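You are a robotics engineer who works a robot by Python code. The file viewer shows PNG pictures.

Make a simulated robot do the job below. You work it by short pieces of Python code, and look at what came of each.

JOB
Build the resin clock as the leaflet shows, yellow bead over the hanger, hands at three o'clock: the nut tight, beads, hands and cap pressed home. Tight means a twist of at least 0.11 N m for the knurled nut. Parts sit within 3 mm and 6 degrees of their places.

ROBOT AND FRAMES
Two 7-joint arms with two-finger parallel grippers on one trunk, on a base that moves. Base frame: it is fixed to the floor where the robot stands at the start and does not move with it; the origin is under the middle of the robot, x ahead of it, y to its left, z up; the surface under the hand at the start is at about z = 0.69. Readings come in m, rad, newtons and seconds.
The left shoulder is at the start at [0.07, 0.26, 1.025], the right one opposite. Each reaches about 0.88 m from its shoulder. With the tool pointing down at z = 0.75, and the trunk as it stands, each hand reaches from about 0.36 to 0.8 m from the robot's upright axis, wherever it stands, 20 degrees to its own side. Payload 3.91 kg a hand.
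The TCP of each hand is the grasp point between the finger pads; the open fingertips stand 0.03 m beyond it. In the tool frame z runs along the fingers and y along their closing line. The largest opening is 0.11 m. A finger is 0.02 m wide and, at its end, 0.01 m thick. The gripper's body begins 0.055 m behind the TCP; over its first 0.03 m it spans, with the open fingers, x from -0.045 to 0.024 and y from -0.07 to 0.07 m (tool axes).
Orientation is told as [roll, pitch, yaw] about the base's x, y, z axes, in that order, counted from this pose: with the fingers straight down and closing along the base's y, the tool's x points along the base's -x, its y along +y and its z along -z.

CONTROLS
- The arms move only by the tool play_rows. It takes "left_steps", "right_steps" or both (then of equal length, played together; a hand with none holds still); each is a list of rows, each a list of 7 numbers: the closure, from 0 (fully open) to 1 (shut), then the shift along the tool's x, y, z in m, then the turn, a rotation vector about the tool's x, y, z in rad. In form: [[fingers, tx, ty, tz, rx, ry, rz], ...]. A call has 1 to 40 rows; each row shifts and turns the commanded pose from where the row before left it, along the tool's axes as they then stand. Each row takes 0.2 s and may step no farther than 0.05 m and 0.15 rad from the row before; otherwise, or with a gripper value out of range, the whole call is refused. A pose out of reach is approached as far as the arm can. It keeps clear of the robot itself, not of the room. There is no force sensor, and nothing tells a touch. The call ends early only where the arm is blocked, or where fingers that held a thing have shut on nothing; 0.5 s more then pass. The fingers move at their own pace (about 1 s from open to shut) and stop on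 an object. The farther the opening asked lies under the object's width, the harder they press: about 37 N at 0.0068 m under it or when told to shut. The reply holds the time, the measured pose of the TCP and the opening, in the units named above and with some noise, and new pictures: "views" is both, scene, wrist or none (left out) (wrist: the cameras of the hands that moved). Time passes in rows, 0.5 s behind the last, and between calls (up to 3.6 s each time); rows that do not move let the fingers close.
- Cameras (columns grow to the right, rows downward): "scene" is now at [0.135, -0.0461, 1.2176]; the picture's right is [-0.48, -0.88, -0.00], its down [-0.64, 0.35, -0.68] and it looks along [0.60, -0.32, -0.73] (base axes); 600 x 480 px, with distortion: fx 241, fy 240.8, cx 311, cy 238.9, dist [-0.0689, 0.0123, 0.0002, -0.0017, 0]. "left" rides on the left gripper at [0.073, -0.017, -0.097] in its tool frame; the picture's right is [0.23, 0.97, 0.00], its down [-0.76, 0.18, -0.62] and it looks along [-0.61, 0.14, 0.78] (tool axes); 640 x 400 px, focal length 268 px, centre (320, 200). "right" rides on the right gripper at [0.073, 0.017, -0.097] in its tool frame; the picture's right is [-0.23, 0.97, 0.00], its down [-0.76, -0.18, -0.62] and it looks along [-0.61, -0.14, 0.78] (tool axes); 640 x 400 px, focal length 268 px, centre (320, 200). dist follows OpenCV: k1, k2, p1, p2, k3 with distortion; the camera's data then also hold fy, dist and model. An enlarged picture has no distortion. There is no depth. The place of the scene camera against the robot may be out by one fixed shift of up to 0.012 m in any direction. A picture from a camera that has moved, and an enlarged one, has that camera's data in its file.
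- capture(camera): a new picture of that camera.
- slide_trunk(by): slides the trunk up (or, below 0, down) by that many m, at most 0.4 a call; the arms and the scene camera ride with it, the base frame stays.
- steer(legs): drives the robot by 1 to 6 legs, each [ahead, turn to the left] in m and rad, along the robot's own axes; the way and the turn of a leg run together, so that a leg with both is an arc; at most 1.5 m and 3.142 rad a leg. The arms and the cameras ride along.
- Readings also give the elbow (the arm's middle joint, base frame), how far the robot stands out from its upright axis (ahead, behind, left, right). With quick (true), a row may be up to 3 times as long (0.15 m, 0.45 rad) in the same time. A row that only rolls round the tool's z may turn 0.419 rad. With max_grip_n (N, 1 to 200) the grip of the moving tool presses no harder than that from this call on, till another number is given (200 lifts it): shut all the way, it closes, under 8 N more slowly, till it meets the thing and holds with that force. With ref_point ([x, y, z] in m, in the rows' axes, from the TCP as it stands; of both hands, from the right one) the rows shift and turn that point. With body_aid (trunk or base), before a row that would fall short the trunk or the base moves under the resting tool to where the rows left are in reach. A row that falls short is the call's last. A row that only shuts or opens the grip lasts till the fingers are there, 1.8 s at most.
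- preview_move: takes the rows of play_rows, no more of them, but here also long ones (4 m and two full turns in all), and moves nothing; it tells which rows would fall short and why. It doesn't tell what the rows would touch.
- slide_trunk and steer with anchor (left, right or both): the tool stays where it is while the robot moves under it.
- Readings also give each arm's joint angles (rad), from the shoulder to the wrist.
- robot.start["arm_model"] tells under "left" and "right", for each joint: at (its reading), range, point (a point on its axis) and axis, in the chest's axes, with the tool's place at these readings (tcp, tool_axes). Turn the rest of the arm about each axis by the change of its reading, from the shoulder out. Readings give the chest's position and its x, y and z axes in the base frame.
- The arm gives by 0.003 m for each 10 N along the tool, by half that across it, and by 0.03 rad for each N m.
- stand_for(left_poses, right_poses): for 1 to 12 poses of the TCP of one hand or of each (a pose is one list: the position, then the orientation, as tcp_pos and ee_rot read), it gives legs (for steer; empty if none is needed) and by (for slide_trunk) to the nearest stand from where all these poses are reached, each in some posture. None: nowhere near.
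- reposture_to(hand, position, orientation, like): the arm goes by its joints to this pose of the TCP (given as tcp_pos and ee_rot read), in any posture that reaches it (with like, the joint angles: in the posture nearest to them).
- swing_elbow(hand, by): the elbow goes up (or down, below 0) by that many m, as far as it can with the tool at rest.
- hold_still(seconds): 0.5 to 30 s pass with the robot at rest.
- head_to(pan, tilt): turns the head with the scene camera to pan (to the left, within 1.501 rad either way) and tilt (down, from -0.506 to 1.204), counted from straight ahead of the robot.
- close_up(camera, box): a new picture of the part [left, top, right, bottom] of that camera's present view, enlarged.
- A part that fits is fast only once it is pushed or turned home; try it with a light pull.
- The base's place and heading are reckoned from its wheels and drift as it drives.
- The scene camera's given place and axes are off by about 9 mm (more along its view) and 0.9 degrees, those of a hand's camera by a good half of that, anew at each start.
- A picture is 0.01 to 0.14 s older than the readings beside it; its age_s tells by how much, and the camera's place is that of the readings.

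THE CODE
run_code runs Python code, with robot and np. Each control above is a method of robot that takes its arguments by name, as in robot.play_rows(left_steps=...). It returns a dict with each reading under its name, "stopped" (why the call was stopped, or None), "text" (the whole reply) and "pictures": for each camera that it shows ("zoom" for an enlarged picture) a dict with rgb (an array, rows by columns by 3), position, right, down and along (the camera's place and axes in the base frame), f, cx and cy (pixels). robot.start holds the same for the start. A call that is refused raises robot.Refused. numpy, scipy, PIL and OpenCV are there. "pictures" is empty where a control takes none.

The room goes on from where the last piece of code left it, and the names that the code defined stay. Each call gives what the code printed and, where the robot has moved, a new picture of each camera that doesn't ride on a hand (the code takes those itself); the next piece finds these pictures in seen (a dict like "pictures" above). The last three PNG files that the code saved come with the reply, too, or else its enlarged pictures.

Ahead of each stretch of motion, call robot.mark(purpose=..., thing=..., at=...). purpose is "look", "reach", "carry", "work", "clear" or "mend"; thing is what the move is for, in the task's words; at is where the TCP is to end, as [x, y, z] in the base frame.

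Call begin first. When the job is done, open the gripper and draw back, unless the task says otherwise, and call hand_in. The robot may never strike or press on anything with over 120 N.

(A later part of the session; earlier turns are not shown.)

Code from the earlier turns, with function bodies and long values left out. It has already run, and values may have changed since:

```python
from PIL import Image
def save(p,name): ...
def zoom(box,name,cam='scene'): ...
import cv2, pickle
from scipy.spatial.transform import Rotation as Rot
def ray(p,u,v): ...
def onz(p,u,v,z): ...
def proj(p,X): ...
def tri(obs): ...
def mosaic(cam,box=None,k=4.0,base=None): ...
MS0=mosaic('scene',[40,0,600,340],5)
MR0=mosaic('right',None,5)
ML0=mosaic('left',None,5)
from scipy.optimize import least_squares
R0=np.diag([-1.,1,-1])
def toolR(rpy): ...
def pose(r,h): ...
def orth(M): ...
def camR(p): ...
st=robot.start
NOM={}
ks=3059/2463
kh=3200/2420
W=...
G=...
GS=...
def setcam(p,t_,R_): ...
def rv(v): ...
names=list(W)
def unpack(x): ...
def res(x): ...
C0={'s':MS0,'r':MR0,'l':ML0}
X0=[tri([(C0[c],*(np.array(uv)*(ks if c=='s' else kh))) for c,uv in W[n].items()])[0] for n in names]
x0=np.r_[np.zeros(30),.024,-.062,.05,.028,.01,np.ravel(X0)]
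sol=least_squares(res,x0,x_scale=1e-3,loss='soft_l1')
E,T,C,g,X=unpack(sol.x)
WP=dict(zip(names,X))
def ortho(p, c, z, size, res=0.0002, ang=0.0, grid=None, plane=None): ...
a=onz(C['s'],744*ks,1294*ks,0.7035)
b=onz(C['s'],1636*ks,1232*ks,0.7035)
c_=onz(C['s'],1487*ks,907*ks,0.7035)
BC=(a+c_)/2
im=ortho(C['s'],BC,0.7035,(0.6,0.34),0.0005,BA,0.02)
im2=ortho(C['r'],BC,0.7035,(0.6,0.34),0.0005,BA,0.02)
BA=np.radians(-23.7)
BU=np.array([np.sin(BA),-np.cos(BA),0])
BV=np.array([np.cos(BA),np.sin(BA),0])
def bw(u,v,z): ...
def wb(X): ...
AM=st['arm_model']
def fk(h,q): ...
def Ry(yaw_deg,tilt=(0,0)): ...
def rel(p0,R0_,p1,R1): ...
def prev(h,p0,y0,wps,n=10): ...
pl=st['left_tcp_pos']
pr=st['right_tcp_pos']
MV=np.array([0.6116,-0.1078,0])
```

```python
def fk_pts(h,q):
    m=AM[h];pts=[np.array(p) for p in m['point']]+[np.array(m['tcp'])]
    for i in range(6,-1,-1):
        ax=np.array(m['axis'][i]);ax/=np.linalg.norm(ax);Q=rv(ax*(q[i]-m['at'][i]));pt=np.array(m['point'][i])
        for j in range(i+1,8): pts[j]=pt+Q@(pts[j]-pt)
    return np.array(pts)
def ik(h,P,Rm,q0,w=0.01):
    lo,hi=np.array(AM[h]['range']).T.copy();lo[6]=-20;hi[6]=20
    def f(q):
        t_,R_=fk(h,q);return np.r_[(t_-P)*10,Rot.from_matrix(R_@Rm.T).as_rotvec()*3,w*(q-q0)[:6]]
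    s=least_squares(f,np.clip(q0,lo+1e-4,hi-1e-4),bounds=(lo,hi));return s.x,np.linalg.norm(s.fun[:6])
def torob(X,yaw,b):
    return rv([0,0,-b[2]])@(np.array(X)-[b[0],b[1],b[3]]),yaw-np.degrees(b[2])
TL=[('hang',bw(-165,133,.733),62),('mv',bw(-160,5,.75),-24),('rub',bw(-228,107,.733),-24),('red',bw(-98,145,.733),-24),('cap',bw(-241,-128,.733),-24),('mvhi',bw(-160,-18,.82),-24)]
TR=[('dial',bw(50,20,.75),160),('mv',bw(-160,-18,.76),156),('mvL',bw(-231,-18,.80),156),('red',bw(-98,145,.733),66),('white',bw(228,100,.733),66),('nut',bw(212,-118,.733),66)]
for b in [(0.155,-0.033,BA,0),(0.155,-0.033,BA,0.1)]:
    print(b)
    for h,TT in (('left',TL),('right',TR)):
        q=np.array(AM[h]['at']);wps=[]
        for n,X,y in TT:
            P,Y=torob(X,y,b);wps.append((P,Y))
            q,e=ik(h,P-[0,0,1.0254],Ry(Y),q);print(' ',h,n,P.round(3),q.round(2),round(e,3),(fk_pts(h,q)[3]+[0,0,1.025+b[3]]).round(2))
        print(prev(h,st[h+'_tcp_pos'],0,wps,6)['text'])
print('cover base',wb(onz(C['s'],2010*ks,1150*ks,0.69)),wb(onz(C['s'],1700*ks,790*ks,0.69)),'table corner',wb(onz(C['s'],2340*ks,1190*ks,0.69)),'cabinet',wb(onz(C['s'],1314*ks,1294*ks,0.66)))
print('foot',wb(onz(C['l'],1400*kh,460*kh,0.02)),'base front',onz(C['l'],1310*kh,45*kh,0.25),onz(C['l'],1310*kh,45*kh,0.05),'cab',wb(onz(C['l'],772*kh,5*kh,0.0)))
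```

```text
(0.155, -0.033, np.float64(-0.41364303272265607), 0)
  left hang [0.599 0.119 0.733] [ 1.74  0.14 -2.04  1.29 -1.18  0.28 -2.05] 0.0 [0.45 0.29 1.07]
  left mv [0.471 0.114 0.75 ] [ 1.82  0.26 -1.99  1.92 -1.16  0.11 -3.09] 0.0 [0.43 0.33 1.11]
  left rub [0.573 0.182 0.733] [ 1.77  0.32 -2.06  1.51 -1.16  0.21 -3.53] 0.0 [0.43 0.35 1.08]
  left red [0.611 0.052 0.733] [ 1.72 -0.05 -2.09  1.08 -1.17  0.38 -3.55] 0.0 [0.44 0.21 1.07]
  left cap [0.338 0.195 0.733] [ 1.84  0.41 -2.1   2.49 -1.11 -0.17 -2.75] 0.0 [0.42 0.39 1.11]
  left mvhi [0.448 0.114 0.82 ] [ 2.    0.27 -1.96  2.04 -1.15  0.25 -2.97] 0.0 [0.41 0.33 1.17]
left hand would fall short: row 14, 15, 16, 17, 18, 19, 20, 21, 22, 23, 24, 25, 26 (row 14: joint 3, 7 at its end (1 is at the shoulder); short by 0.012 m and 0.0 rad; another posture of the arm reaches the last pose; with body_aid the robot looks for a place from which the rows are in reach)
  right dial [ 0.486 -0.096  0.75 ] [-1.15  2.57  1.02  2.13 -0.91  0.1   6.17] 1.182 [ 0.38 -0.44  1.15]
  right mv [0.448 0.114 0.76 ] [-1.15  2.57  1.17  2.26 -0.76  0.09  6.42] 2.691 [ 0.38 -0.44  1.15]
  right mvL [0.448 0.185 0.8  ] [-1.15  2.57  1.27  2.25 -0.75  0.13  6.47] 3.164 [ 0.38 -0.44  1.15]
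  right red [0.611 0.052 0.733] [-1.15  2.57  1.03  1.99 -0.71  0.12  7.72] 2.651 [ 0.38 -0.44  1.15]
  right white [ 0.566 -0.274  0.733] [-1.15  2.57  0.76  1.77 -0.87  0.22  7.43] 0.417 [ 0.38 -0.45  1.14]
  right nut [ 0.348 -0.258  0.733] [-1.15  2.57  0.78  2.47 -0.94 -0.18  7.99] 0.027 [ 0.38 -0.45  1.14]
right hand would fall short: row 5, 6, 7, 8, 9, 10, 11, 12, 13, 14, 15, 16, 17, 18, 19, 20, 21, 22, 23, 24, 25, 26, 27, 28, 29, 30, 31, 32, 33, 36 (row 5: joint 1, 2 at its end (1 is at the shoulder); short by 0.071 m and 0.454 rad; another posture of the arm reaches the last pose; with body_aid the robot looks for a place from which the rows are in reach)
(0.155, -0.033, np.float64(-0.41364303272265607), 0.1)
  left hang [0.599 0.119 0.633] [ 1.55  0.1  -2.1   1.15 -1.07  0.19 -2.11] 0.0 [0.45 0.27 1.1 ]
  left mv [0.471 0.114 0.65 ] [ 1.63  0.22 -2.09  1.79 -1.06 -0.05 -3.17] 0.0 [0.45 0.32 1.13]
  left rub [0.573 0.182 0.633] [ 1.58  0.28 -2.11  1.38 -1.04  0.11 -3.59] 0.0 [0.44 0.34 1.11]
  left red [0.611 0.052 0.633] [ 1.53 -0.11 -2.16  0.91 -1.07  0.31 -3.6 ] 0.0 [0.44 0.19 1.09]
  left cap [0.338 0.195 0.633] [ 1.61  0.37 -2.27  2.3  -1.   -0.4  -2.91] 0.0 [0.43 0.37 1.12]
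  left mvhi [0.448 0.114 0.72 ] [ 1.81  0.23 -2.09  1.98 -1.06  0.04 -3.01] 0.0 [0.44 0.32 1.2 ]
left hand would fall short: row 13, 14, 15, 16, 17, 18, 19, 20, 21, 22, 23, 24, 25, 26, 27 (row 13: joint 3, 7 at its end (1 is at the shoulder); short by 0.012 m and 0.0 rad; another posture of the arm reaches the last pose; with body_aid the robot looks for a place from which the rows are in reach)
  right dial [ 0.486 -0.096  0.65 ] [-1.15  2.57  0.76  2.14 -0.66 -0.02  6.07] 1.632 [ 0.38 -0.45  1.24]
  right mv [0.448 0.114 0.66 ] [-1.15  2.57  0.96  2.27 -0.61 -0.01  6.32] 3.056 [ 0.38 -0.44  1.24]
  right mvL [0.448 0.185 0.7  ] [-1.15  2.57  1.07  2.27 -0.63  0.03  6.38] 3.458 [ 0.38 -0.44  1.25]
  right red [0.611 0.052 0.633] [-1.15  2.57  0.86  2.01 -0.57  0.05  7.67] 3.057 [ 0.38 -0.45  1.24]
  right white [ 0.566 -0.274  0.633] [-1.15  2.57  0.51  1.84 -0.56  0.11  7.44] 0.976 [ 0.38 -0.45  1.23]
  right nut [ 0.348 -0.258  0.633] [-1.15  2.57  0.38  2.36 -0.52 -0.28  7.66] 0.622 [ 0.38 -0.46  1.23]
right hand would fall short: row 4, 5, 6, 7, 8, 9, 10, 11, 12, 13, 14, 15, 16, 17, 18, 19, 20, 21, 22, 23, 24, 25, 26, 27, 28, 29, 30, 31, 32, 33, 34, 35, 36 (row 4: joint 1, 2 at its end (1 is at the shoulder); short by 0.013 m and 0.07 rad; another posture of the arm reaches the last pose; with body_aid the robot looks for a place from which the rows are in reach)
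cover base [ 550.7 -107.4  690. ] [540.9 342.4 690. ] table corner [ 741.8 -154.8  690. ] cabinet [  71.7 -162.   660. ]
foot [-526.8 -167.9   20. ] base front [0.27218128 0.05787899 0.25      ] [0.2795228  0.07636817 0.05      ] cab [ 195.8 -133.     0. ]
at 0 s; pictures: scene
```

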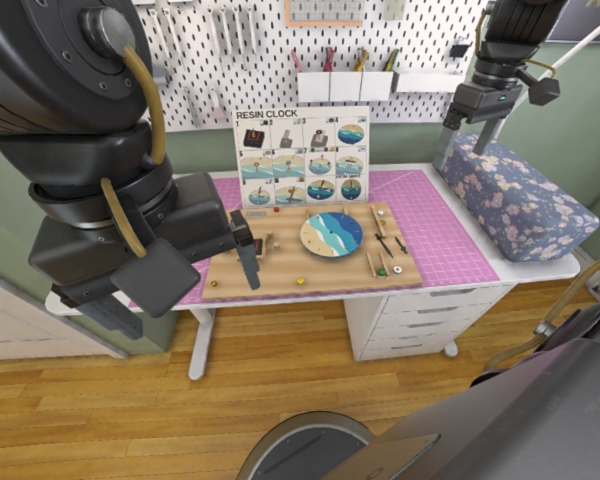

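```python
b=(0.155,-0.033,BA,0)
qR,e=ik('right',np.array([0.42,-0.28,0.96-1.0254]),Ry(180),np.array([2.1,0.5,-1.9,2.0,-1.2,0.4,0]));print(qR.round(2),e,fk_pts('right',qR)[3])
q=qR
for n,X,y in [('dial',bw(107,0,.75),226),('dialpl',bw(-195,-53,.76),111)]+TR[1:]:
    P,Y=torob(X,y,b);q,e=ik('right',P-[0,0,1.0254],Ry(Y),q);print(' ',n,P.round(3),q.round(2),round(e,3),(fk_pts('right',q)[3]+[0,0,1.025+b[3]]).round(2))
def sp(TT,b): 
    out=[]
    for n,X,y in TT:
        P,Y=torob(X,y,b);out.append([float(v) for v in P]+[0,0,float((np.radians(Y)+np.pi)%(2*np.pi)-np.pi)])
    return out
TL2=[('hang',bw(-165,133,.733),242),('hang',bw(-165,133,.80),242),('mv',bw(-160,5,.75),156),('rub',bw(-228,107,.733),200),('cap',bw(-241,-128,.733),200),('mvhi',bw(-160,-18,.82),156)]
TR2=[('dial',bw(107,0,.75),226),('dialpl',bw(-195,-53,.80),111),('yel',bw(-160,53,.79),156)]+TR[1:]
for b in [(0.155,-0.033,BA,0),(0.17,0.0,BA,0),(0.17,-0.03,-0.35,0)]:
    print(b,robot.stand_for(left_poses=sp(TL2,b))['text'],'|',robot.stand_for(right_poses=sp(TR2,b))['text'])
```

```text
[ 2.35  0.73 -1.92  2.18 -1.41  0.57 -0.18] 1.7590242119667972e-05 [ 0.29229546 -0.48968146  0.20489474]
  dial [ 0.466 -0.153  0.75 ] [ 1.83  0.36 -2.01  1.99 -1.16  0.09 -1.19] 0.0 [ 0.42 -0.37  1.11]
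  dialpl [0.413 0.149 0.76 ] [ 1.72 -0.4  -1.77  1.36 -1.35  0.19  0.99] 0.0 [ 0.4  -0.08  1.07]
  mv [0.448 0.114 0.76 ] [ 1.72 -0.31 -1.78  1.37 -1.35  0.19  0.12] 0.0 [ 0.42 -0.12  1.07]
  mvL [0.448 0.185 0.8  ] [ 1.74 -0.4  -1.66  1.2  -1.42  0.2   0.05] 0.268 [ 0.4  -0.08  1.08]
  red [0.611 0.052 0.733] [ 1.67 -0.4  -2.25  0.63 -1.17  0.62  1.14] 0.0 [ 0.41 -0.09  1.04]
  white [ 0.566 -0.274  0.733] [ 1.88  0.48 -2.27  1.61 -1.01  0.25  1.11] 0.0 [ 0.41 -0.41  1.11]
  nut [ 0.348 -0.258  0.733] [ 1.94  0.6  -2.28  2.48 -1.02 -0.17  1.72] 0.0 [ 0.38 -0.45  1.12]
(0.155, -0.033, np.float64(-0.41364303272265607), 0) legs: []
by: 0.0 | legs: [[0.0, -1.571], [-0.075, 0.0], [0.0, 1.833]]
by: 0.1
(0.17, 0.0, np.float64(-0.41364303272265607), 0) legs: [[0.0, -1.571], [0.075, 0.0], [0.0, 1.571]]
by: 0.0 | legs: [[0.0, 0.262]]
by: 0.1
(0.17, -0.03, -0.35, 0) legs: []
by: 0.0 | legs: [[0.0, -1.571], [-0.225, 0.0], [0.0, 1.571]]
by: 0.0
at 0 s; pictures: scene
```

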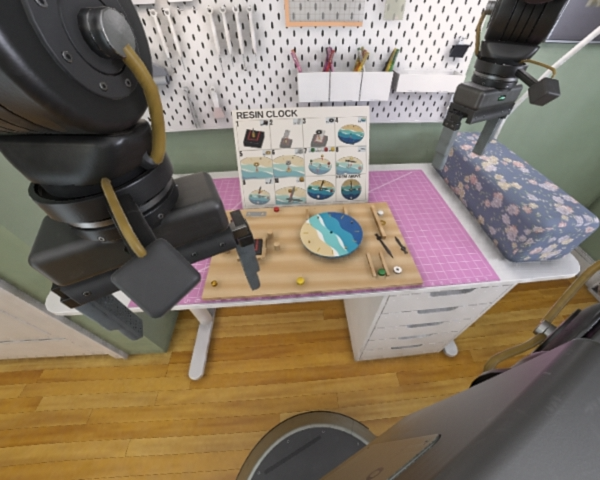

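```python
def okp(h,P,yaw=180):
    r=robot.stand_for(**{h+'_poses':[[float(v) for v in P]+[0,0,float(np.radians(yaw)-1e-3)]]})
    return r.get('legs')==[] and r.get('by')==0
ys=[-0.5,-0.4,-0.3,-0.2,-0.1,-0.05,0,0.04,0.08,0.12,0.16]
print(ys)
for z in (0.73,0.62):
    print('z',z)
    for x in (0.24,0.3,0.36,0.44,0.52,0.58,0.64):
        print(x,' '.join('#' if okp('right',[x,y,z]) else '.' for y in ys))
```

```text
[-0.5, -0.4, -0.3, -0.2, -0.1, -0.05, 0, 0.04, 0.08, 0.12, 0.16]
z 0.73
0.24 # . . . . . . . . . .
0.3 # # . . . . . . . . .
0.36 # # # # . . # . . # .
0.44 # # # # # # # # # # .
0.52 # # # # # # # # . . .
0.58 . # # # # . . . . . .
0.64 . . . . . . . . . . .
z 0.62
0.24 # # . . # # # # # . .
0.3 # # # # # # # # # # .
0.36 # # # # # # # # # # .
0.44 # # # # # # # # # . .
0.52 # # # # # # . . . . .
0.58 . . # # . . . . . . .
0.64 . . . . . . . . . . .
at 0 s; pictures: scene
```

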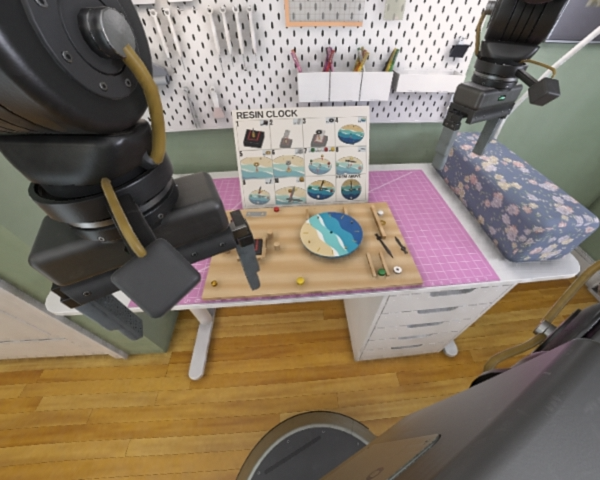

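```python
def okprev(P,yaw=180):
    r=prev('left',st['left_tcp_pos'],0,[([0.45,0.15,0.8],150),(P,yaw)],12)
    return 'short' not in r['text']
ys=[0.3,0.2,0.15,0.1,0.05,0,-0.05,-0.1,-0.15]
print(ys)
for z in (0.73,0.65):
    print('z',z)
    for x in (0.3,0.36,0.44,0.52,0.56,0.6,0.64):
        print(x,' '.join('#' if okprev([x,y,z]) else '.' for y in ys))
```

```text
[0.3, 0.2, 0.15, 0.1, 0.05, 0, -0.05, -0.1, -0.15]
z 0.73
0.3 . . . # # # # # .
0.36 # # # # # # # # #
0.44 # # # # # # # # #
0.52 # # # # # # # # .
0.56 # # # # # # # # .
0.6 # # # # # # # . .
0.64 # # # # # # . . .
z 0.65
0.3 # # # # # # # # .
0.36 # # # # # # # # #
0.44 # # # # # # # # .
0.52 # # # # # # # # .
0.56 # # # # # # # . .
0.6 # # # # # # # . .
0.64 # # # # # # . . .
at 0 s; pictures: scene
```

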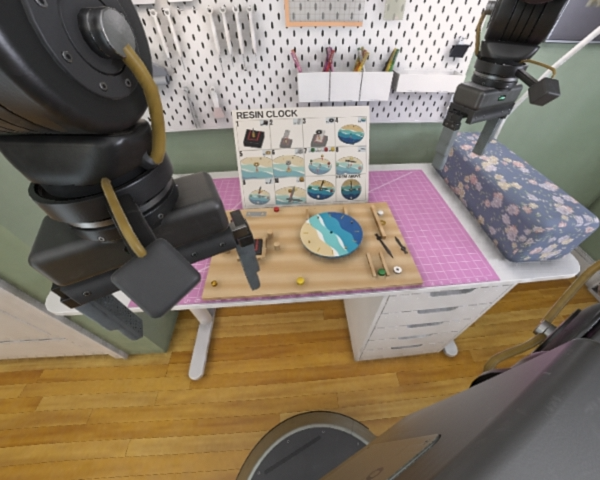

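```python
b=(0.174,-0.015,-0.17,0.11)
TT=[('hang',bw(-165,133,.80),242),('hang',bw(-165,133,.733),242),('mv',bw(-160,5,.75),156),('rub',bw(-228,107,.733),156),('rubhi',bw(-228,107,.80),156),('dial',bw(107,0,.75),226),('dialpl',bw(-195,-53,.80),111),('nut',bw(212,-118,.733),200),('nuthi',bw(212,-118,.77),200),('green',bw(168,-120,.77),246),('grpl',bw(-231,-18,.78),156),('white',bw(228,100,.733),246),('cap',bw(-241,-128,.733),113)]
wps=[]
for n,X,y in TT:
    P,Y=torob(X,y,b);wps.append((P*[1,-1,1],360-Y));print(n,P.round(3))
print(prev('left',st['left_tcp_pos'],0,wps,3)['text'])
Rl=rv([-0.45,0,0])@Ry(0)
rows=[];p0,R_=np.array(st['left_tcp_pos']),Ry(0)
for s in np.linspace(0,1,21)[1:]:
    p1=np.array(st['left_tcp_pos'])*(1-s)+s*np.array([0.335,0.27,0.655]);R1=rv([-0.45*s,0,0])@Ry(0)
    rows.append([1]+[float(v) for v in rel(p0,R_,p1,R1)]);p0,R_=p1,R1
print(robot.preview_move(left_steps=rows)['text'])
robot.mark(purpose='look',thing='room beside the desk',at=list(st['right_tcp_pos']))
r=robot.head_to(pan=-0.75,tilt=0.2);print(r['text'])
```

```text
hang [ 0.595 -0.051  0.69 ]
hang [ 0.595 -0.051  0.623]
mv [ 0.469 -0.024  0.64 ]
rub [0.585 0.017 0.623]
rubhi [0.585 0.017 0.69 ]
dial [ 0.4   -0.282  0.64 ]
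dialpl [0.421 0.023 0.69 ]
nut [ 0.26  -0.356  0.623]
nuthi [ 0.26  -0.356  0.66 ]
green [ 0.269 -0.313  0.66 ]
grpl [0.464 0.05  0.67 ]
white [ 0.468 -0.424  0.623]
cap [0.36  0.086 0.623]
left hand would fall short: row 27, 28, 29, 30, 31 (row 27: joint 3, 4 at its end (1 is at the shoulder); short by 0.014 m and 0.0 rad; another posture of the arm reaches the last pose; with body_aid the robot looks for a place from which the rows are in reach)
left hand would fall short: row 9, 10, 11, 12, 13, 14, 15, 16, 17, 20 (row 9: joint 4 at its end (1 is at the shoulder); short by 0.02 m and 0.017 rad; another posture of the arm reaches the last pose; with body_aid the robot looks for a place from which the rows are in reach)
time_s: 1.4
left_tcp_pos: [0.3165, -0.0021, 1.0097]
left_ee_rot: [0.0, -0.002, 0.002]
left_width: 0.1101
left_joint angles: [2.307, 0.045, -1.431, 2.059, -1.307, 0.714, -2.545]
left_elbow: [0.349, 0.2438, 1.2815]
right_tcp_pos: [0.3918, -0.4958, 1.0129]
right_ee_rot: [0.0, -0.001, 0.0]
right_width: 0.1097
right_joint angles: [-0.166, 2.334, 0.269, 1.892, -1.323, 0.716, 2.159]
right_elbow: [0.1452, -0.5248, 1.2829]
trunk travel left (down, up): [-0.535, 0.405]
robot x, y, heading: [0.0002, -0.0022, 0.005]
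stands out: [0.446, 0.284, 0.324, 0.611]
chest position: [0.0011, 0.0, 1.0254]
chest axes: [[1.0, 0.0, -0.0001], [0.0, 1.0, 0.0002], [0.0001, -0.0002, 1.0]]
head pan, tilt: [-0.749, 0.201]
at 1 s; pictures: scene
```

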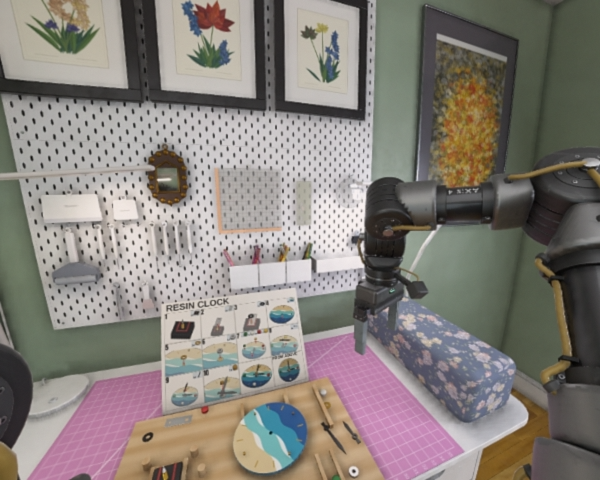

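```python
r1=r
A=zoom([0,140,330,420],'a.png');B=zoom([320,150,520,310],'b.png')
for p in (A,B):print({k:v for k,v in p.items() if k!='rgb'})
```

```text
{'position': array([ 0.1363, -0.0802,  1.2862]), 'right': array([-6.807e-01, -7.326e-01, -1.000e-04]), 'down': array([-0.1468,  0.1365, -0.9797]), 'along': array([ 0.7177, -0.6669, -0.2004]), 'f': 374.8, 'cx': 531.7, 'cy': 168.7, 'age_s': 0.079}
{'position': array([ 0.1363, -0.0802,  1.2862]), 'right': array([-6.807e-01, -7.326e-01, -1.000e-04]), 'down': array([-0.1468,  0.1365, -0.9797]), 'along': array([ 0.7177, -0.6669, -0.2004]), 'f': 676.0, 'cx': -25.4, 'cy': 266.5, 'age_s': 0.079}
at 1 s; pictures: a.png, b.png
```

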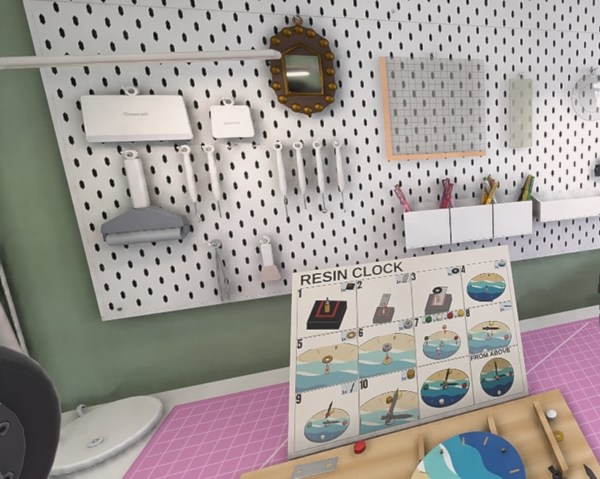

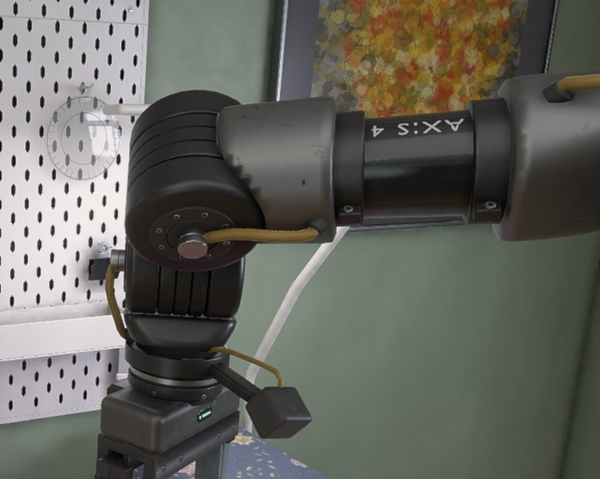

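```python
LA1=mosaic('scene',[0,140,230,215],5);LB1=mosaic('scene',[330,150,450,246],5)
for a_,th,dz in [(0.165,-0.18,0.14),(0.16,-0.18,0.12),(0.165,-0.16,0.15),(0.15,-0.15,0.13)]:
    b=(a_*np.sin(th)/th,a_*(1-np.cos(th))/th,th,dz)
    wps=[]
    for n,X,y in TT:
        P,Y=torob(X,y,b);wps.append((P*[1,-1,1],360-Y))
    print(np.round(b,3),[list(map(float,w[0][:2].round(3))) for w in (wps[1],wps[3],wps[7],wps[9],wps[10])],prev('left',st['left_tcp_pos'],0,wps,3)['text'][:150])
```

```text
[ 0.164 -0.015 -0.18   0.14 ] [[0.605, 0.043], [0.594, -0.024], [0.273, 0.352], [0.282, 0.308], [0.473, -0.056]] every row is in reach
[ 0.159 -0.014 -0.18   0.12 ] [[0.61, 0.043], [0.599, -0.025], [0.278, 0.351], [0.287, 0.308], [0.478, -0.057]] every row is in reach
[ 0.164 -0.013 -0.16   0.15 ] [[0.604, 0.057], [0.595, -0.011], [0.266, 0.359], [0.275, 0.316], [0.474, -0.045]] every row is in reach
[ 0.149 -0.011 -0.15   0.13 ] [[0.618, 0.062], [0.61, -0.005], [0.278, 0.361], [0.287, 0.318], [0.49, -0.041]] every row is in reach
at 1 s; pictures: scene, 423_zoom.png, 424_zoom.png, 425_zoom.png
```

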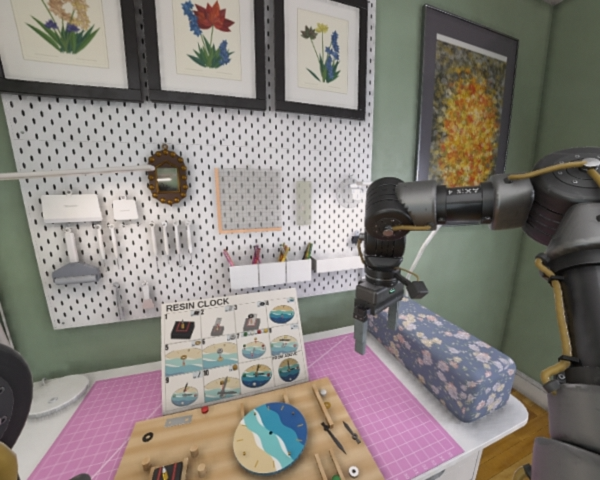

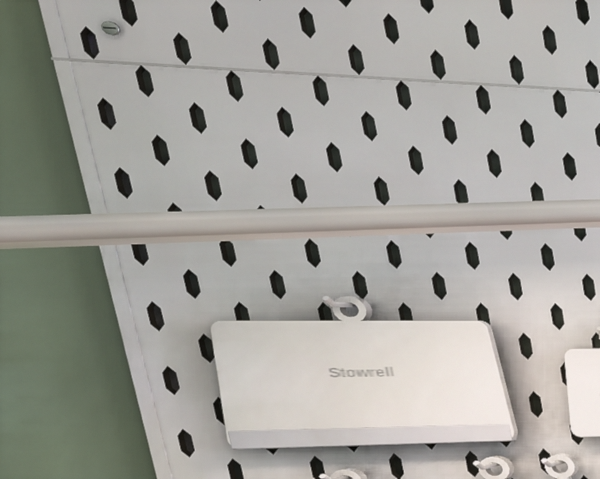

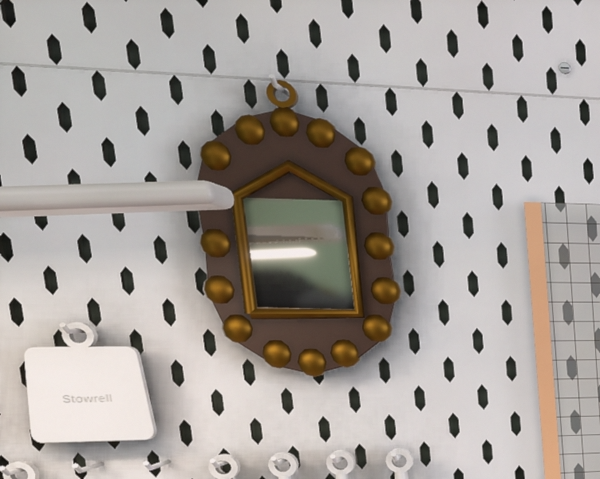

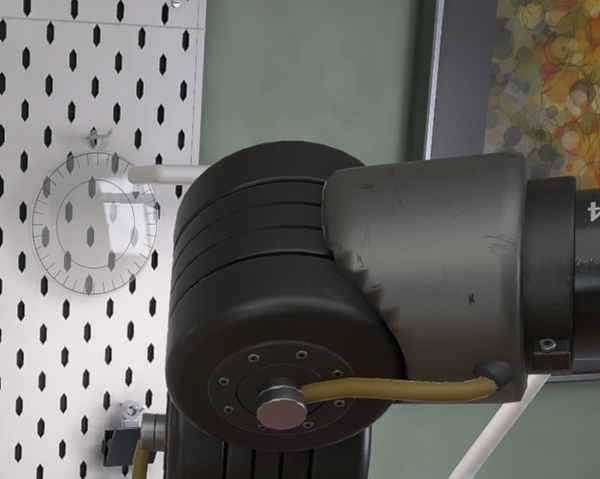

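```python
robot.mark(purpose='reach',thing='hanger',at=[0.392,-0.496,1.143])
r=robot.slide_trunk(by=0.13);print(r['text']);r2=r
LA2=mosaic('scene',[0,190,230,286],5);LB2=mosaic('scene',[300,170,420,266],5)
def sheet(ims,name,cols=None,labels=None):
    cols=cols or len(ims);h=max(i.shape[0] for i in ims);w=max(i.shape[1] for i in ims);rows=-(-len(ims)//cols)
    S=np.zeros((h*rows,w*cols,3),np.uint8)
    for k,i in enumerate(ims):
        y,x=k//cols*h,k%cols*w;S[y:y+i.shape[0],x:x+i.shape[1]]=i
        if labels: cv2.putText(S,str(labels[k]),(x+3,y+14),cv2.FONT_HERSHEY_SIMPLEX,0.45,(255,0,0),1)
    Image.fromarray(S).save(name)
hs=lambda p:cv2.resize(p['rgb'],None,fx=.5,fy=.5,interpolation=cv2.INTER_AREA)
print([hs(p).shape for p in (LA1,LB1,LA2,LB2)])
sheet([hs(p) for p in (LA1,LB1,LA2,LB2)],'a.png',2)
```

```text
time_s: 3.6
left_tcp_pos: [0.3172, -0.0027, 1.1378]
left_ee_rot: [0.0, -0.002, 0.001]
left_width: 0.1101
left_joint angles: [2.306, 0.045, -1.428, 2.061, -1.309, 0.714, -2.543]
left_elbow: [0.3497, 0.246, 1.4127]
right_tcp_pos: [0.392, -0.4974, 1.1422]
right_ee_rot: [0.0, -0.001, 0.0]
right_width: 0.1097
right_joint angles: [-0.166, 2.332, 0.272, 1.892, -1.326, 0.716, 2.157]
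right_elbow: [0.1415, -0.527, 1.4123]
trunk travel left (down, up): [-0.665, 0.275]
robot x, y, heading: [0.0002, -0.0022, 0.005]
stands out: [0.446, 0.284, 0.323, 0.611]
chest position: [0.0013, -0.0008, 1.1561]
chest axes: [[1.0, 0.0, -0.0004], [0.0, 1.0, 0.0003], [0.0004, -0.0003, 1.0]]
head pan, tilt: [-0.749, 0.201]
[(260, 594, 3), (240, 300, 3), (262, 600, 3), (239, 300, 3)]
at 4 s; pictures: scene, a.png
```

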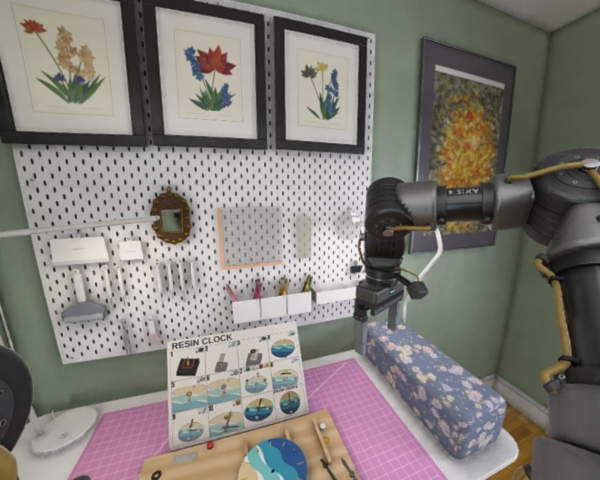

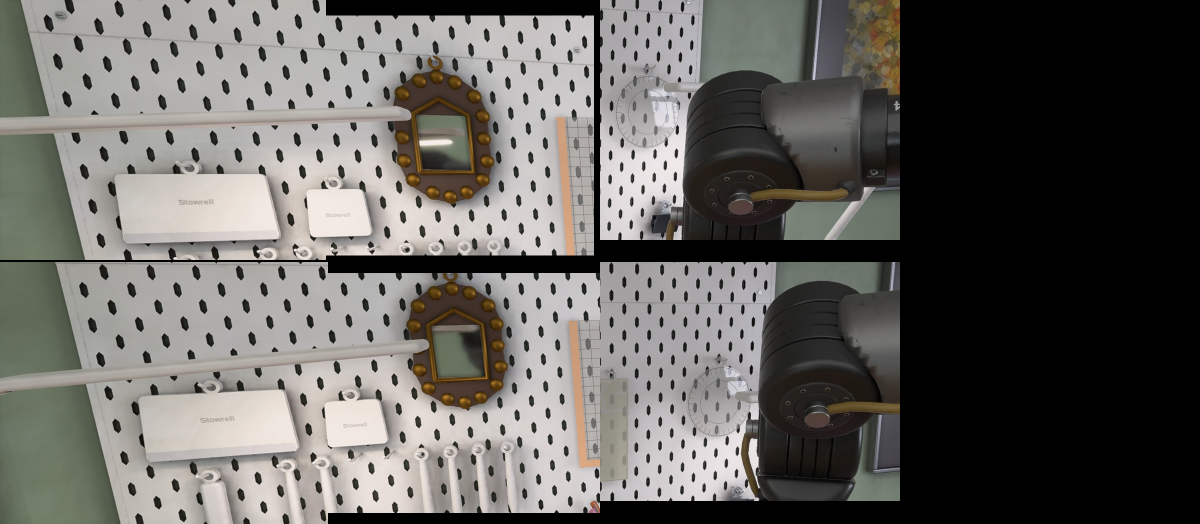

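```python
Xa,e=tri([(LA1,822,232),(LA2,858,(345-262)*2)]);print(wb(Xa),e)
Xb,e=tri([(LB1,128,174),(LB2,268,(397-262)*2)]);print(wb(Xb),e)
if wb(Xa)[1]>200 and wb(Xb)[1]>200:
    P=np.array([0.40,-0.22,0.98])
    qR,e=ik('right',P-[0,0,1.156],Ry(150),np.array([2.0,0.5,-2.0,2.0,-1.15,0.3,0]));print(qR.round(2),e)
    robot.mark(purpose='reach',thing='hanger',at=P.tolist())
    r=robot.reposture_to(hand='right',position=P.tolist(),orientation=[0,0,float(np.radians(150))],like=[float(v) for v in qR]);print(r['text'])
```

```text
[-172.6  269.8 1343.8] [0.15, 0.15]
[ 395.9  224.  1306.6] [0.86, 0.86]
[ 2.12  0.58 -1.98  2.34 -1.19  0.27  0.67] 1.857096684007128e-05
time_s: 8.5
left_tcp_pos: [0.3163, -0.0026, 1.1387]
left_ee_rot: [0.0, -0.002, 0.001]
left_width: 0.1101
left_joint angles: [2.306, 0.045, -1.429, 2.061, -1.309, 0.714, -2.545]
left_elbow: [0.3501, 0.2474, 1.412]
right_tcp_pos: [0.3997, -0.2202, 0.9802]
right_ee_rot: [0.0, 0.001, 2.621]
right_width: 0.1097
right_joint angles: [2.115, 0.585, -1.965, 2.342, -1.203, 0.269, 0.667]
right_elbow: [0.357, -0.4472, 1.3165]
trunk travel left (down, up): [-0.665, 0.275]
robot x, y, heading: [0.0002, -0.0022, 0.005]
stands out: [0.48, 0.284, 0.324, 0.52]
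chest position: [0.0011, -0.0003, 1.1566]
chest axes: [[1.0, 0.0, -0.0002], [0.0, 1.0, -0.0001], [0.0002, 0.0001, 1.0]]
head pan, tilt: [-0.749, 0.201]
at 9 s; pictures: scene
```

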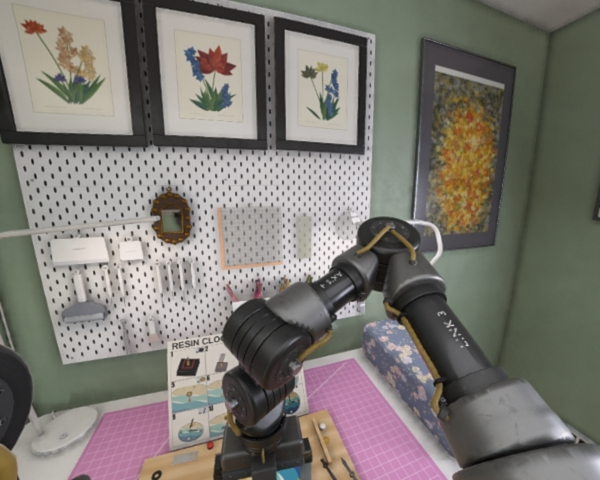

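```python
robot.mark(purpose='reach',thing='hanger',at=[0.518,-0.30,0.98])
r=robot.steer(legs=[[0.163,-0.175]]);print(r['stopped'])
r=robot.head_to(pan=-0.15,tilt=0.95);print(r['text']);last=r
p=robot.capture(camera='right')['pictures']['right'];p2=robot.capture(camera='left')['pictures']['left']
sheet([p['rgb'],p2['rgb']],'a.png')
```

```text
None
time_s: 11.8
left_tcp_pos: [0.4731, -0.0751, 1.1391]
left_ee_rot: [0.0, -0.002, -0.182]
left_width: 0.1101
left_joint angles: [2.306, 0.044, -1.429, 2.058, -1.309, 0.714, -2.545]
left_elbow: [0.5483, 0.1627, 1.4108]
right_tcp_pos: [0.5148, -0.3045, 0.9793]
right_ee_rot: [0.0, -0.001, 2.436]
right_width: 0.1097
right_joint angles: [2.115, 0.586, -1.963, 2.342, -1.203, 0.269, 0.668]
right_elbow: [0.4368, -0.5201, 1.3193]
trunk travel left (down, up): [-0.666, 0.274]
robot x, y, heading: [0.1626, -0.0134, -0.187]
stands out: [0.48, 0.284, 0.323, 0.52]
chest position: [0.1637, -0.015, 1.1552]
chest axes: [[0.9833, -0.1818, -0.0002], [0.1818, 0.9833, 0.0001], [0.0002, -0.0001, 1.0]]
head pan, tilt: [-0.15, 0.948]
at 12 s; pictures: scene, a.png
```

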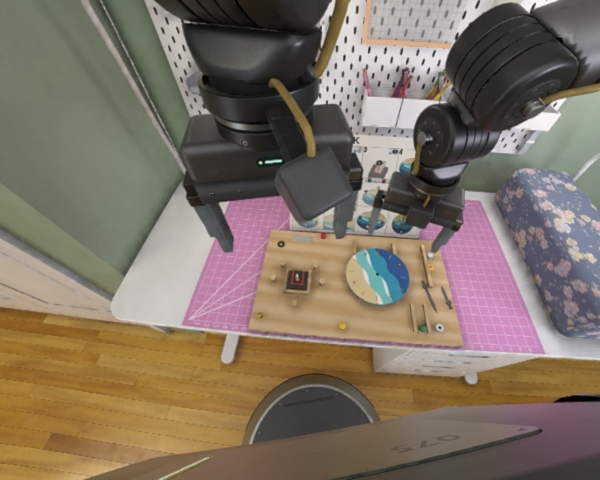

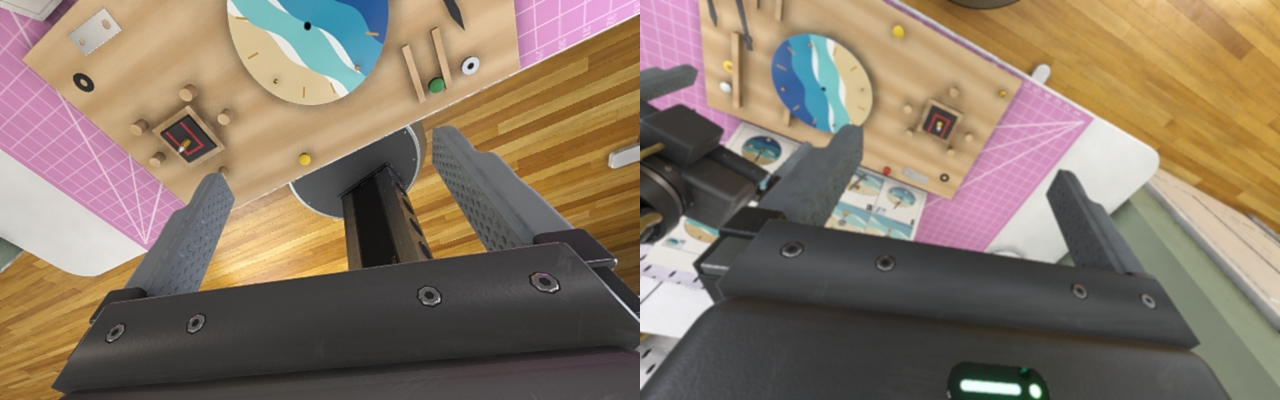

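```python
V={}
def tiny(): Image.fromarray(np.zeros((8,8,3),np.uint8)).save('t.png')
def camof(h,r):
    t_,R_=pose(r,h);return t_+R_@E[h][0],R_@E[h][1]
SCO=[np.array([0.0221,-0.005,-0.012]),np.array([0.0012,-0.0061,0.0085])]
SCO=[rv([0,0,0.16])@v for v in SCO]
def view(name,cam,box=None,k=6):
    if box is None: box=[0,0,640,290] if cam!='scene' else [235,215,480,355]
    p=mosaic(cam,box,k);p['given']=(p['position'].copy(),camR(p))
    if cam=='scene': p=setcam(p,p['position']+SCO[0],rv(SCO[1])@camR(p))
    else:
        p['tool']=pose(last,cam);p['width']=last[cam+'_width'];p=setcam(p,*camof(cam,last))
    V[name]=p;return p
view('s1','scene',[180,195,520,360]);view('r1','right',[0,0,640,260],5);view('l1','left',[40,0,460,250],6)
def crop(p,X,half_m,out=300):
    uv=proj(p,X);d=np.asarray(X)-p['position'];n=d/np.linalg.norm(d)
    up=np.array([0,0,1.])-n*n[2];up/=np.linalg.norm(up);rt=np.cross(n,up)
    hw,hh=(half_m,half_m) if np.isscalar(half_m) else half_m
    s=2*hw/out;U,Vv=np.meshgrid((np.arange(out)-out/2)*s,-(np.arange(int(2*hh/s))-hh/s)*s)
    m=proj(p,np.asarray(X)+U[...,None]*rt+Vv[...,None]*up).astype(np.float32)
    return cv2.remap(p['rgb'],m[...,0],m[...,1],cv2.INTER_CUBIC)
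sheet([crop(V[v],X,h,400) for X,h in (([0.6116,-0.1078,0.73],0.04),(bw(-163,133,0.704),0.04)) for v in ('s1','r1','l1')],'a.png',3)
```

```text
at 12 s; pictures: a.png
```

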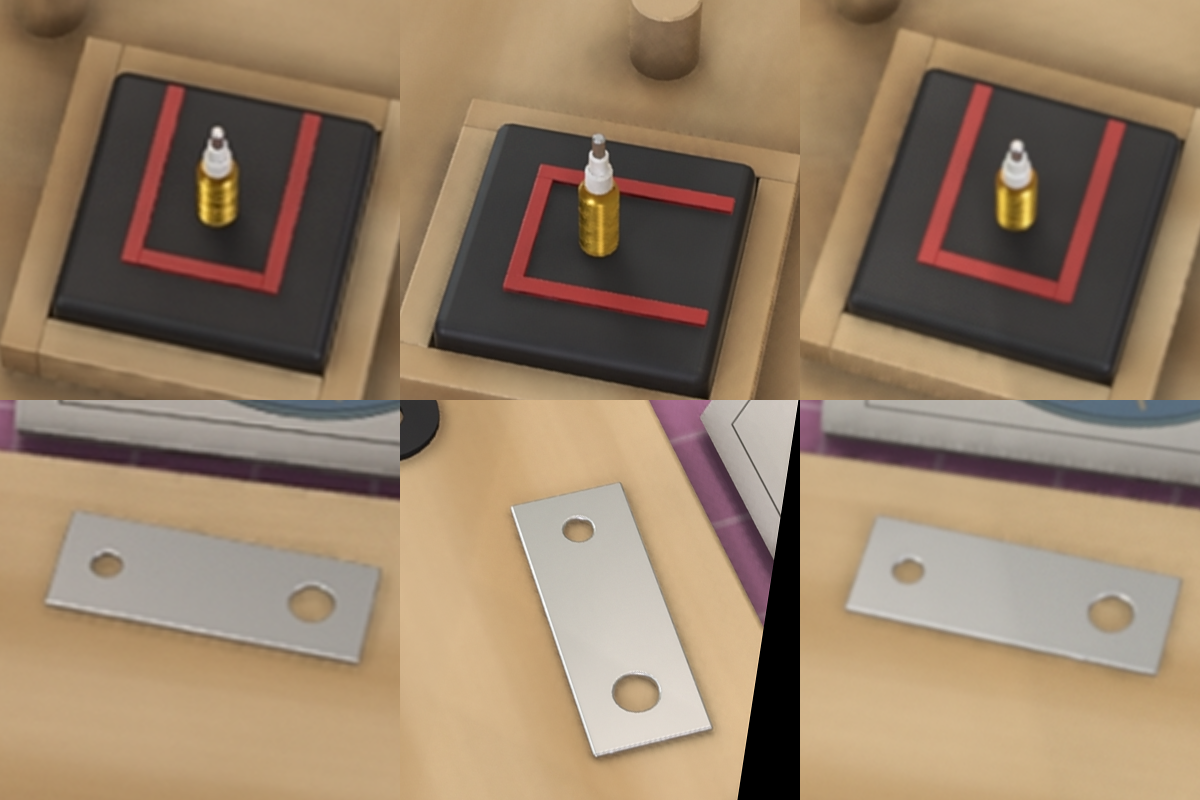

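```python
from scipy.sparse import lil_matrix
for nm,c,h in (('s0','s','scene'),('r0','r','right'),('l0','l','left')):
    p=dict(C[c]);p['old']=True
    if h!='scene': p['tool']=pose(st,h)
    V[nm]=p
def basis(n):
    a=BU-n*(BU@n);a/=np.linalg.norm(a);return a,np.cross(n,a)
def patch(p,X,n,half,res):
    a,b=basis(n);g=np.arange(-half,half+1)*res;U,Vv=np.meshgrid(g,g)
    Q=X+U[...,None]*a+Vv[...,None]*b
    if (X-p['position'])@p['along']<0.03: return None
    m=proj(p,Q).astype(np.float32);H,W_=p['rgb'].shape[:2]
    if half<100 and (m[...,0].min()<2 or m[...,1].min()<2 or m[...,0].max()>W_-3 or m[...,1].max()>H-3): return None
    return cv2.remap(p['rgb'],m[...,0],m[...,1],cv2.INTER_LINEAR)
def plane3(P):
    P=np.array(P);c=P.mean(0);n=np.linalg.svd(P-c)[2][2];return c,n*np.sign(n[2])
cd,nd=plane3([WP[k] for k in ('pinblue','pinfront','pinsand','pinback')]);cd=WP['hole']-[0,0,0.0005]
cl,nl=plane3([WP[k] for k in ('lfBR','lfw','lfc','lfy','lfyb','lf7g')]);nl=nl-BU*(nl@BU);nl/=np.linalg.norm(nl)
Z=np.array([0,0,1.])
LM=[]
def addlm(vn,c,n,half,res,mask,N,md,tag):
    im=patch(V[vn],c,n,half,res);a,b=basis(n);g=np.arange(-half,half+1)*res;U,Vv=np.meshgrid(g,g)
    mk=mask(U,Vv,im).astype(np.uint8)
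    for x,y in cv2.goodFeaturesToTrack(cv2.GaussianBlur(im[...,1],(0,0),1.0),N,0.05,md,mask=mk,blockSize=9)[:,0]:
        LM.append(dict(X=c+a*(x-half)*res+b*(y-half)*res,n=n,ref=vn,tag=tag))
def pink(im):
    f=im.astype(float);m=((f[...,2]-f[...,1]>12)&(f[...,0]-f[...,1]>15)&(f[...,0]>130)).astype(np.uint8)
    return cv2.erode(cv2.morphologyEx(m,cv2.MORPH_CLOSE,np.ones((7,7))),np.ones((45,45)))>0
addlm('s1',bw(0,0,0.6905),Z,1100,0.0005,lambda U,Vv,im:pink(im)&(Vv>-0.16),90,70,'mat')
addlm('s1',cd,nd,300,0.0003,lambda U,Vv,im:(np.hypot(U,Vv)<0.079)&(np.min([np.hypot(U-0.071*np.cos(t),Vv-0.071*np.sin(t)) for t in np.radians([25,115,205,295])],0)>0.014)&(np.hypot(U,Vv)>0.014),30,25,'dial')
addlm('s0',cl-BU*((cl-BC)@BU),nl,450,0.0005,lambda U,Vv,im:(abs(U)<0.195)&(Vv>-0.065)&(Vv<0.12),70,55,'leaf')
for l in LM: l['uv0']=proj(V[l['ref']],l['X']);l['obs']={}
def match(vns,srch=28):
    res=0.00025;hf=28
    for l in LM:
        o,d=ray(V[l['ref']],*l['uv0']);X=o+d*((l['X']-o)@l['n'])/(d@l['n'])
        T_=patch(V[l['ref']],X,l['n'],hf,res);l['obs'][l['ref']]=l['uv0']
        if T_ is None: continue
        T_=cv2.GaussianBlur(T_.astype(np.float32),(0,0),2);a,b=basis(l['n'])
        for vn in vns:
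            if vn==l['ref']: continue
            l['obs'].pop(vn,None)
            I=patch(V[vn],X,l['n'],hf+srch,res)
            if I is None: continue
            s=cv2.matchTemplate(cv2.GaussianBlur(I.astype(np.float32),(0,0),2),T_,cv2.TM_CCOEFF_NORMED)
            y,x=np.unravel_index(s.argmax(),s.shape)
            if s[y,x]<0.9 or min(x,y)<1 or max(x,y)>2*srch-1: continue
            dx=(s[y,x-1]-s[y,x+1])/2/(s[y,x-1]-2*s[y,x]+s[y,x+1]);dy=(s[y-1,x]-s[y+1,x])/2/(s[y-1,x]-2*s[y,x]+s[y+1,x])
            l['obs'][vn]=proj(V[vn],X+a*(x+dx-srch)*res+b*(y+dy-srch)*res)
GP=np.array(sol.x[30:35])
def bundle(vns,verbose=True):
    global GP
    L=[l for l in LM if sum(v in l['obs'] for v in vns)>=2]
    idx={v:[i for i,l in enumerate(L) if v in l['obs']] for v in vns};uv={v:np.array([L[i]['obs'][v] for i in idx[v]]).reshape(-1,2) for v in vns}
    nv=len(vns);E0=dict(E)
    def cams(x):
        E_={h:(E0[h][0]+x[i*6:i*6+3],rv(x[i*6+3:i*6+6])@E0[h][1]) for i,h in enumerate(('left','right'))};out={};tl={}
        for k,v in enumerate(vns):
            p=V[v];d=x[20+6*k:26+6*k]
            if p['cam']=='scene': out[v]=(p['position']+d[:3],rv(d[3:])@camR(p))
            else:
                t_,R_=p['tool'];t_=t_+d[:3];R_=rv(d[3:])@R_
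                if p.get('old'): Q=rv([0,0,x[14]]);t_=Q@t_+[x[12],x[13],0];R_=Q@R_
                tl[v]=(t_,R_);out[v]=(t_+R_@E_[p['cam']][0],R_@E_[p['cam']][1])
        return E_,out,tl
    def pj(p,c,X): d=(X-c[0])@c[1];return d[...,:2]/d[...,2:]*p['f']+[p['cx'],p['cy']]
    def rc(x,X):
        E_,c,tl=cams(x);r=[((pj(V[v],c[v],X[idx[v]])-uv[v])/0.6).ravel() for v in vns]
        sx,sz,a,b,hw=x[15:20]
        g={'s0':[sx,-a,sz],'s1':[sx,-b,sz],'s2':[sx,b,sz],'s3':[sx,a,sz],'mn':[hw,-.055,.03],'mf':[-hw,-.055,.03],'pn':[hw,.055,.03],'pf':[-hw,.055,.03]}
        for h,v in (('left','l0'),('right','r0')):
            for n,q in G[h[0]].items(): r.append((pj(V[v],E_[h],np.array(g[n]))-np.array(q)*kh)/(2.5 if n[0]=='s' else 4))
        for k,v in enumerate(vns):
            r.append(x[20+6*k:26+6*k]/([.05]*6 if V[v]['cam']=='scene' else [.0006]*3+[.0012]*3))
        r.append([(hw-.0097)/.0007,x[12]/.01,x[13]/.01,x[14]/.02]);return np.concatenate(r)
    x=np.zeros(20+6*nv);x[15:20]=GP;X=np.array([l['X'] for l in L]);pid=np.repeat(np.concatenate([idx[v] for v in vns]).astype(int),2);no=len(pid)
    for it in range(12):
        r=rc(x,X);w=np.ones(len(r))
        if it>1: w[:no]=1/np.sqrt(1+(r[:no]/2)**2)
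        J=np.zeros((len(r),len(x)+X.size))
        for j in range(len(x)): d=x.copy();d[j]+=1e-6;J[:,j]=(rc(d,X)-r)/1e-6
        for j in range(3): d=X.copy();d[:,j]+=1e-6;J[np.arange(no),len(x)+pid*3+j]=(rc(x,d)-r)[:no]/1e-6
        J*=w[:,None];H=J.T@J+np.eye(J.shape[1])*1e2;s=np.linalg.solve(H,-J.T@(r*w));x+=s[:len(x)];X+=s[len(x):].reshape(-1,3)
    E_,c,tl=cams(x);E.update(E_);GP=x[15:20]
    for l,Xi in zip(L,X): l['X']=Xi;l['ok']=len(l['obs'])
    for k,v in enumerate(vns):
        V[v]=setcam(V[v],*c[v])
        if v in tl: V[v]['toolfit']=tl[v]
        if verbose: print(v,len(idx[v]),(x[20+6*k:26+6*k]*1000).round(1))
    sd=np.sqrt(np.diag(np.linalg.inv(H)))
    print('median px',np.median(abs(r[:no]))*0.6,'E',[(E[h][0]*1000).round(2) for h in E],'dE',(x[:12]*1000).round(1),'sd',(sd[6:12]*1000).round(2),'base',(x[12:15]*1000).round(1))
np.set_printoptions(suppress=True,linewidth=200)
vns=['s0','r0','l0','s1','r1','l1']
match(vns);bundle(vns);match(vns,12);bundle(vns)
for tag in ('mat','dial','leaf'):
    P_=np.array([l['X'] for l in LM if l['tag']==tag and l.get('ok',0)>=3]);c_,n_=plane3(P_);print(tag,len(P_),wb(c_),n_.round(4),np.std((P_-c_)@n_)*1000)
tiny()
```

```text
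s0 106 [ 0.9  0.1 -0.2  0.5  0.5 -6.9]
r0 59 [-0.1  0.1 -0.2 -0.4  0.2  0.2]
l0 36 [ 0.1 -0.1 -0.3  0.   0.3 -0.1]
s1 118 [-0.4  0.4 -2.8  1.6  0.5 -3.6]
r1 31 [ 0.5 -0.   0.5  0.1  0.3 -0. ]
l1 71 [-0.5  0.   0.   0.4 -0.2 -0.4]
median px 0.03674149950688843 E [array([  75.71,  -19.36, -103.12]), array([ 73.33,  14.94, -92.22])] dE [-0.   0.2 -0.1  0.2  1.3  1.4 -0.  -0.1 -0.1 -0.6  0.7 -0. ] sd [0.27 0.19 0.37 0.79 1.12 1.34] base [ 0.9  0.8 -5.7]
s0 106 [ 0.1  0.  -0.  -0.1 -0.1 -0. ]
r0 59 [-0.1  0.2 -0.2 -0.3  0.2  0.2]
l0 36 [ 0.1 -0.2 -0.3  0.   0.3 -0.2]
s1 118 [-0.  -0.  -0.  -0.  -0.2  0. ]
r1 35 [ 0.5 -0.1  0.5  0.2  0.3 -0.1]
l1 72 [-0.5  0.1 -0.   0.4 -0.2 -0.3]
median px 0.032773538533604096 E [array([  75.74,  -19.35, -103.12]), array([ 73.35,  14.95, -92.21])] dE [ 0.   0.   0.   0.1 -0.2  0.1  0.   0.   0.   0.1 -0.1  0. ] sd [0.27 0.19 0.37 0.78 1.07 1.34] base [ 1.   0.9 -5.7]
mat 63 [ 39.5  34.4 690.7] [0.0007 0.0004 1.    ] 0.10071861232895228
dial 17 [ 46.7   8.  719.4] [0.0214 0.0468 0.9987] 0.07291558114211309
leaf 13 [ 22.  192.4 730.7] [-0.7923  0.3506  0.4993] 0.11793204699805959
at 12 s; pictures: t.png
```

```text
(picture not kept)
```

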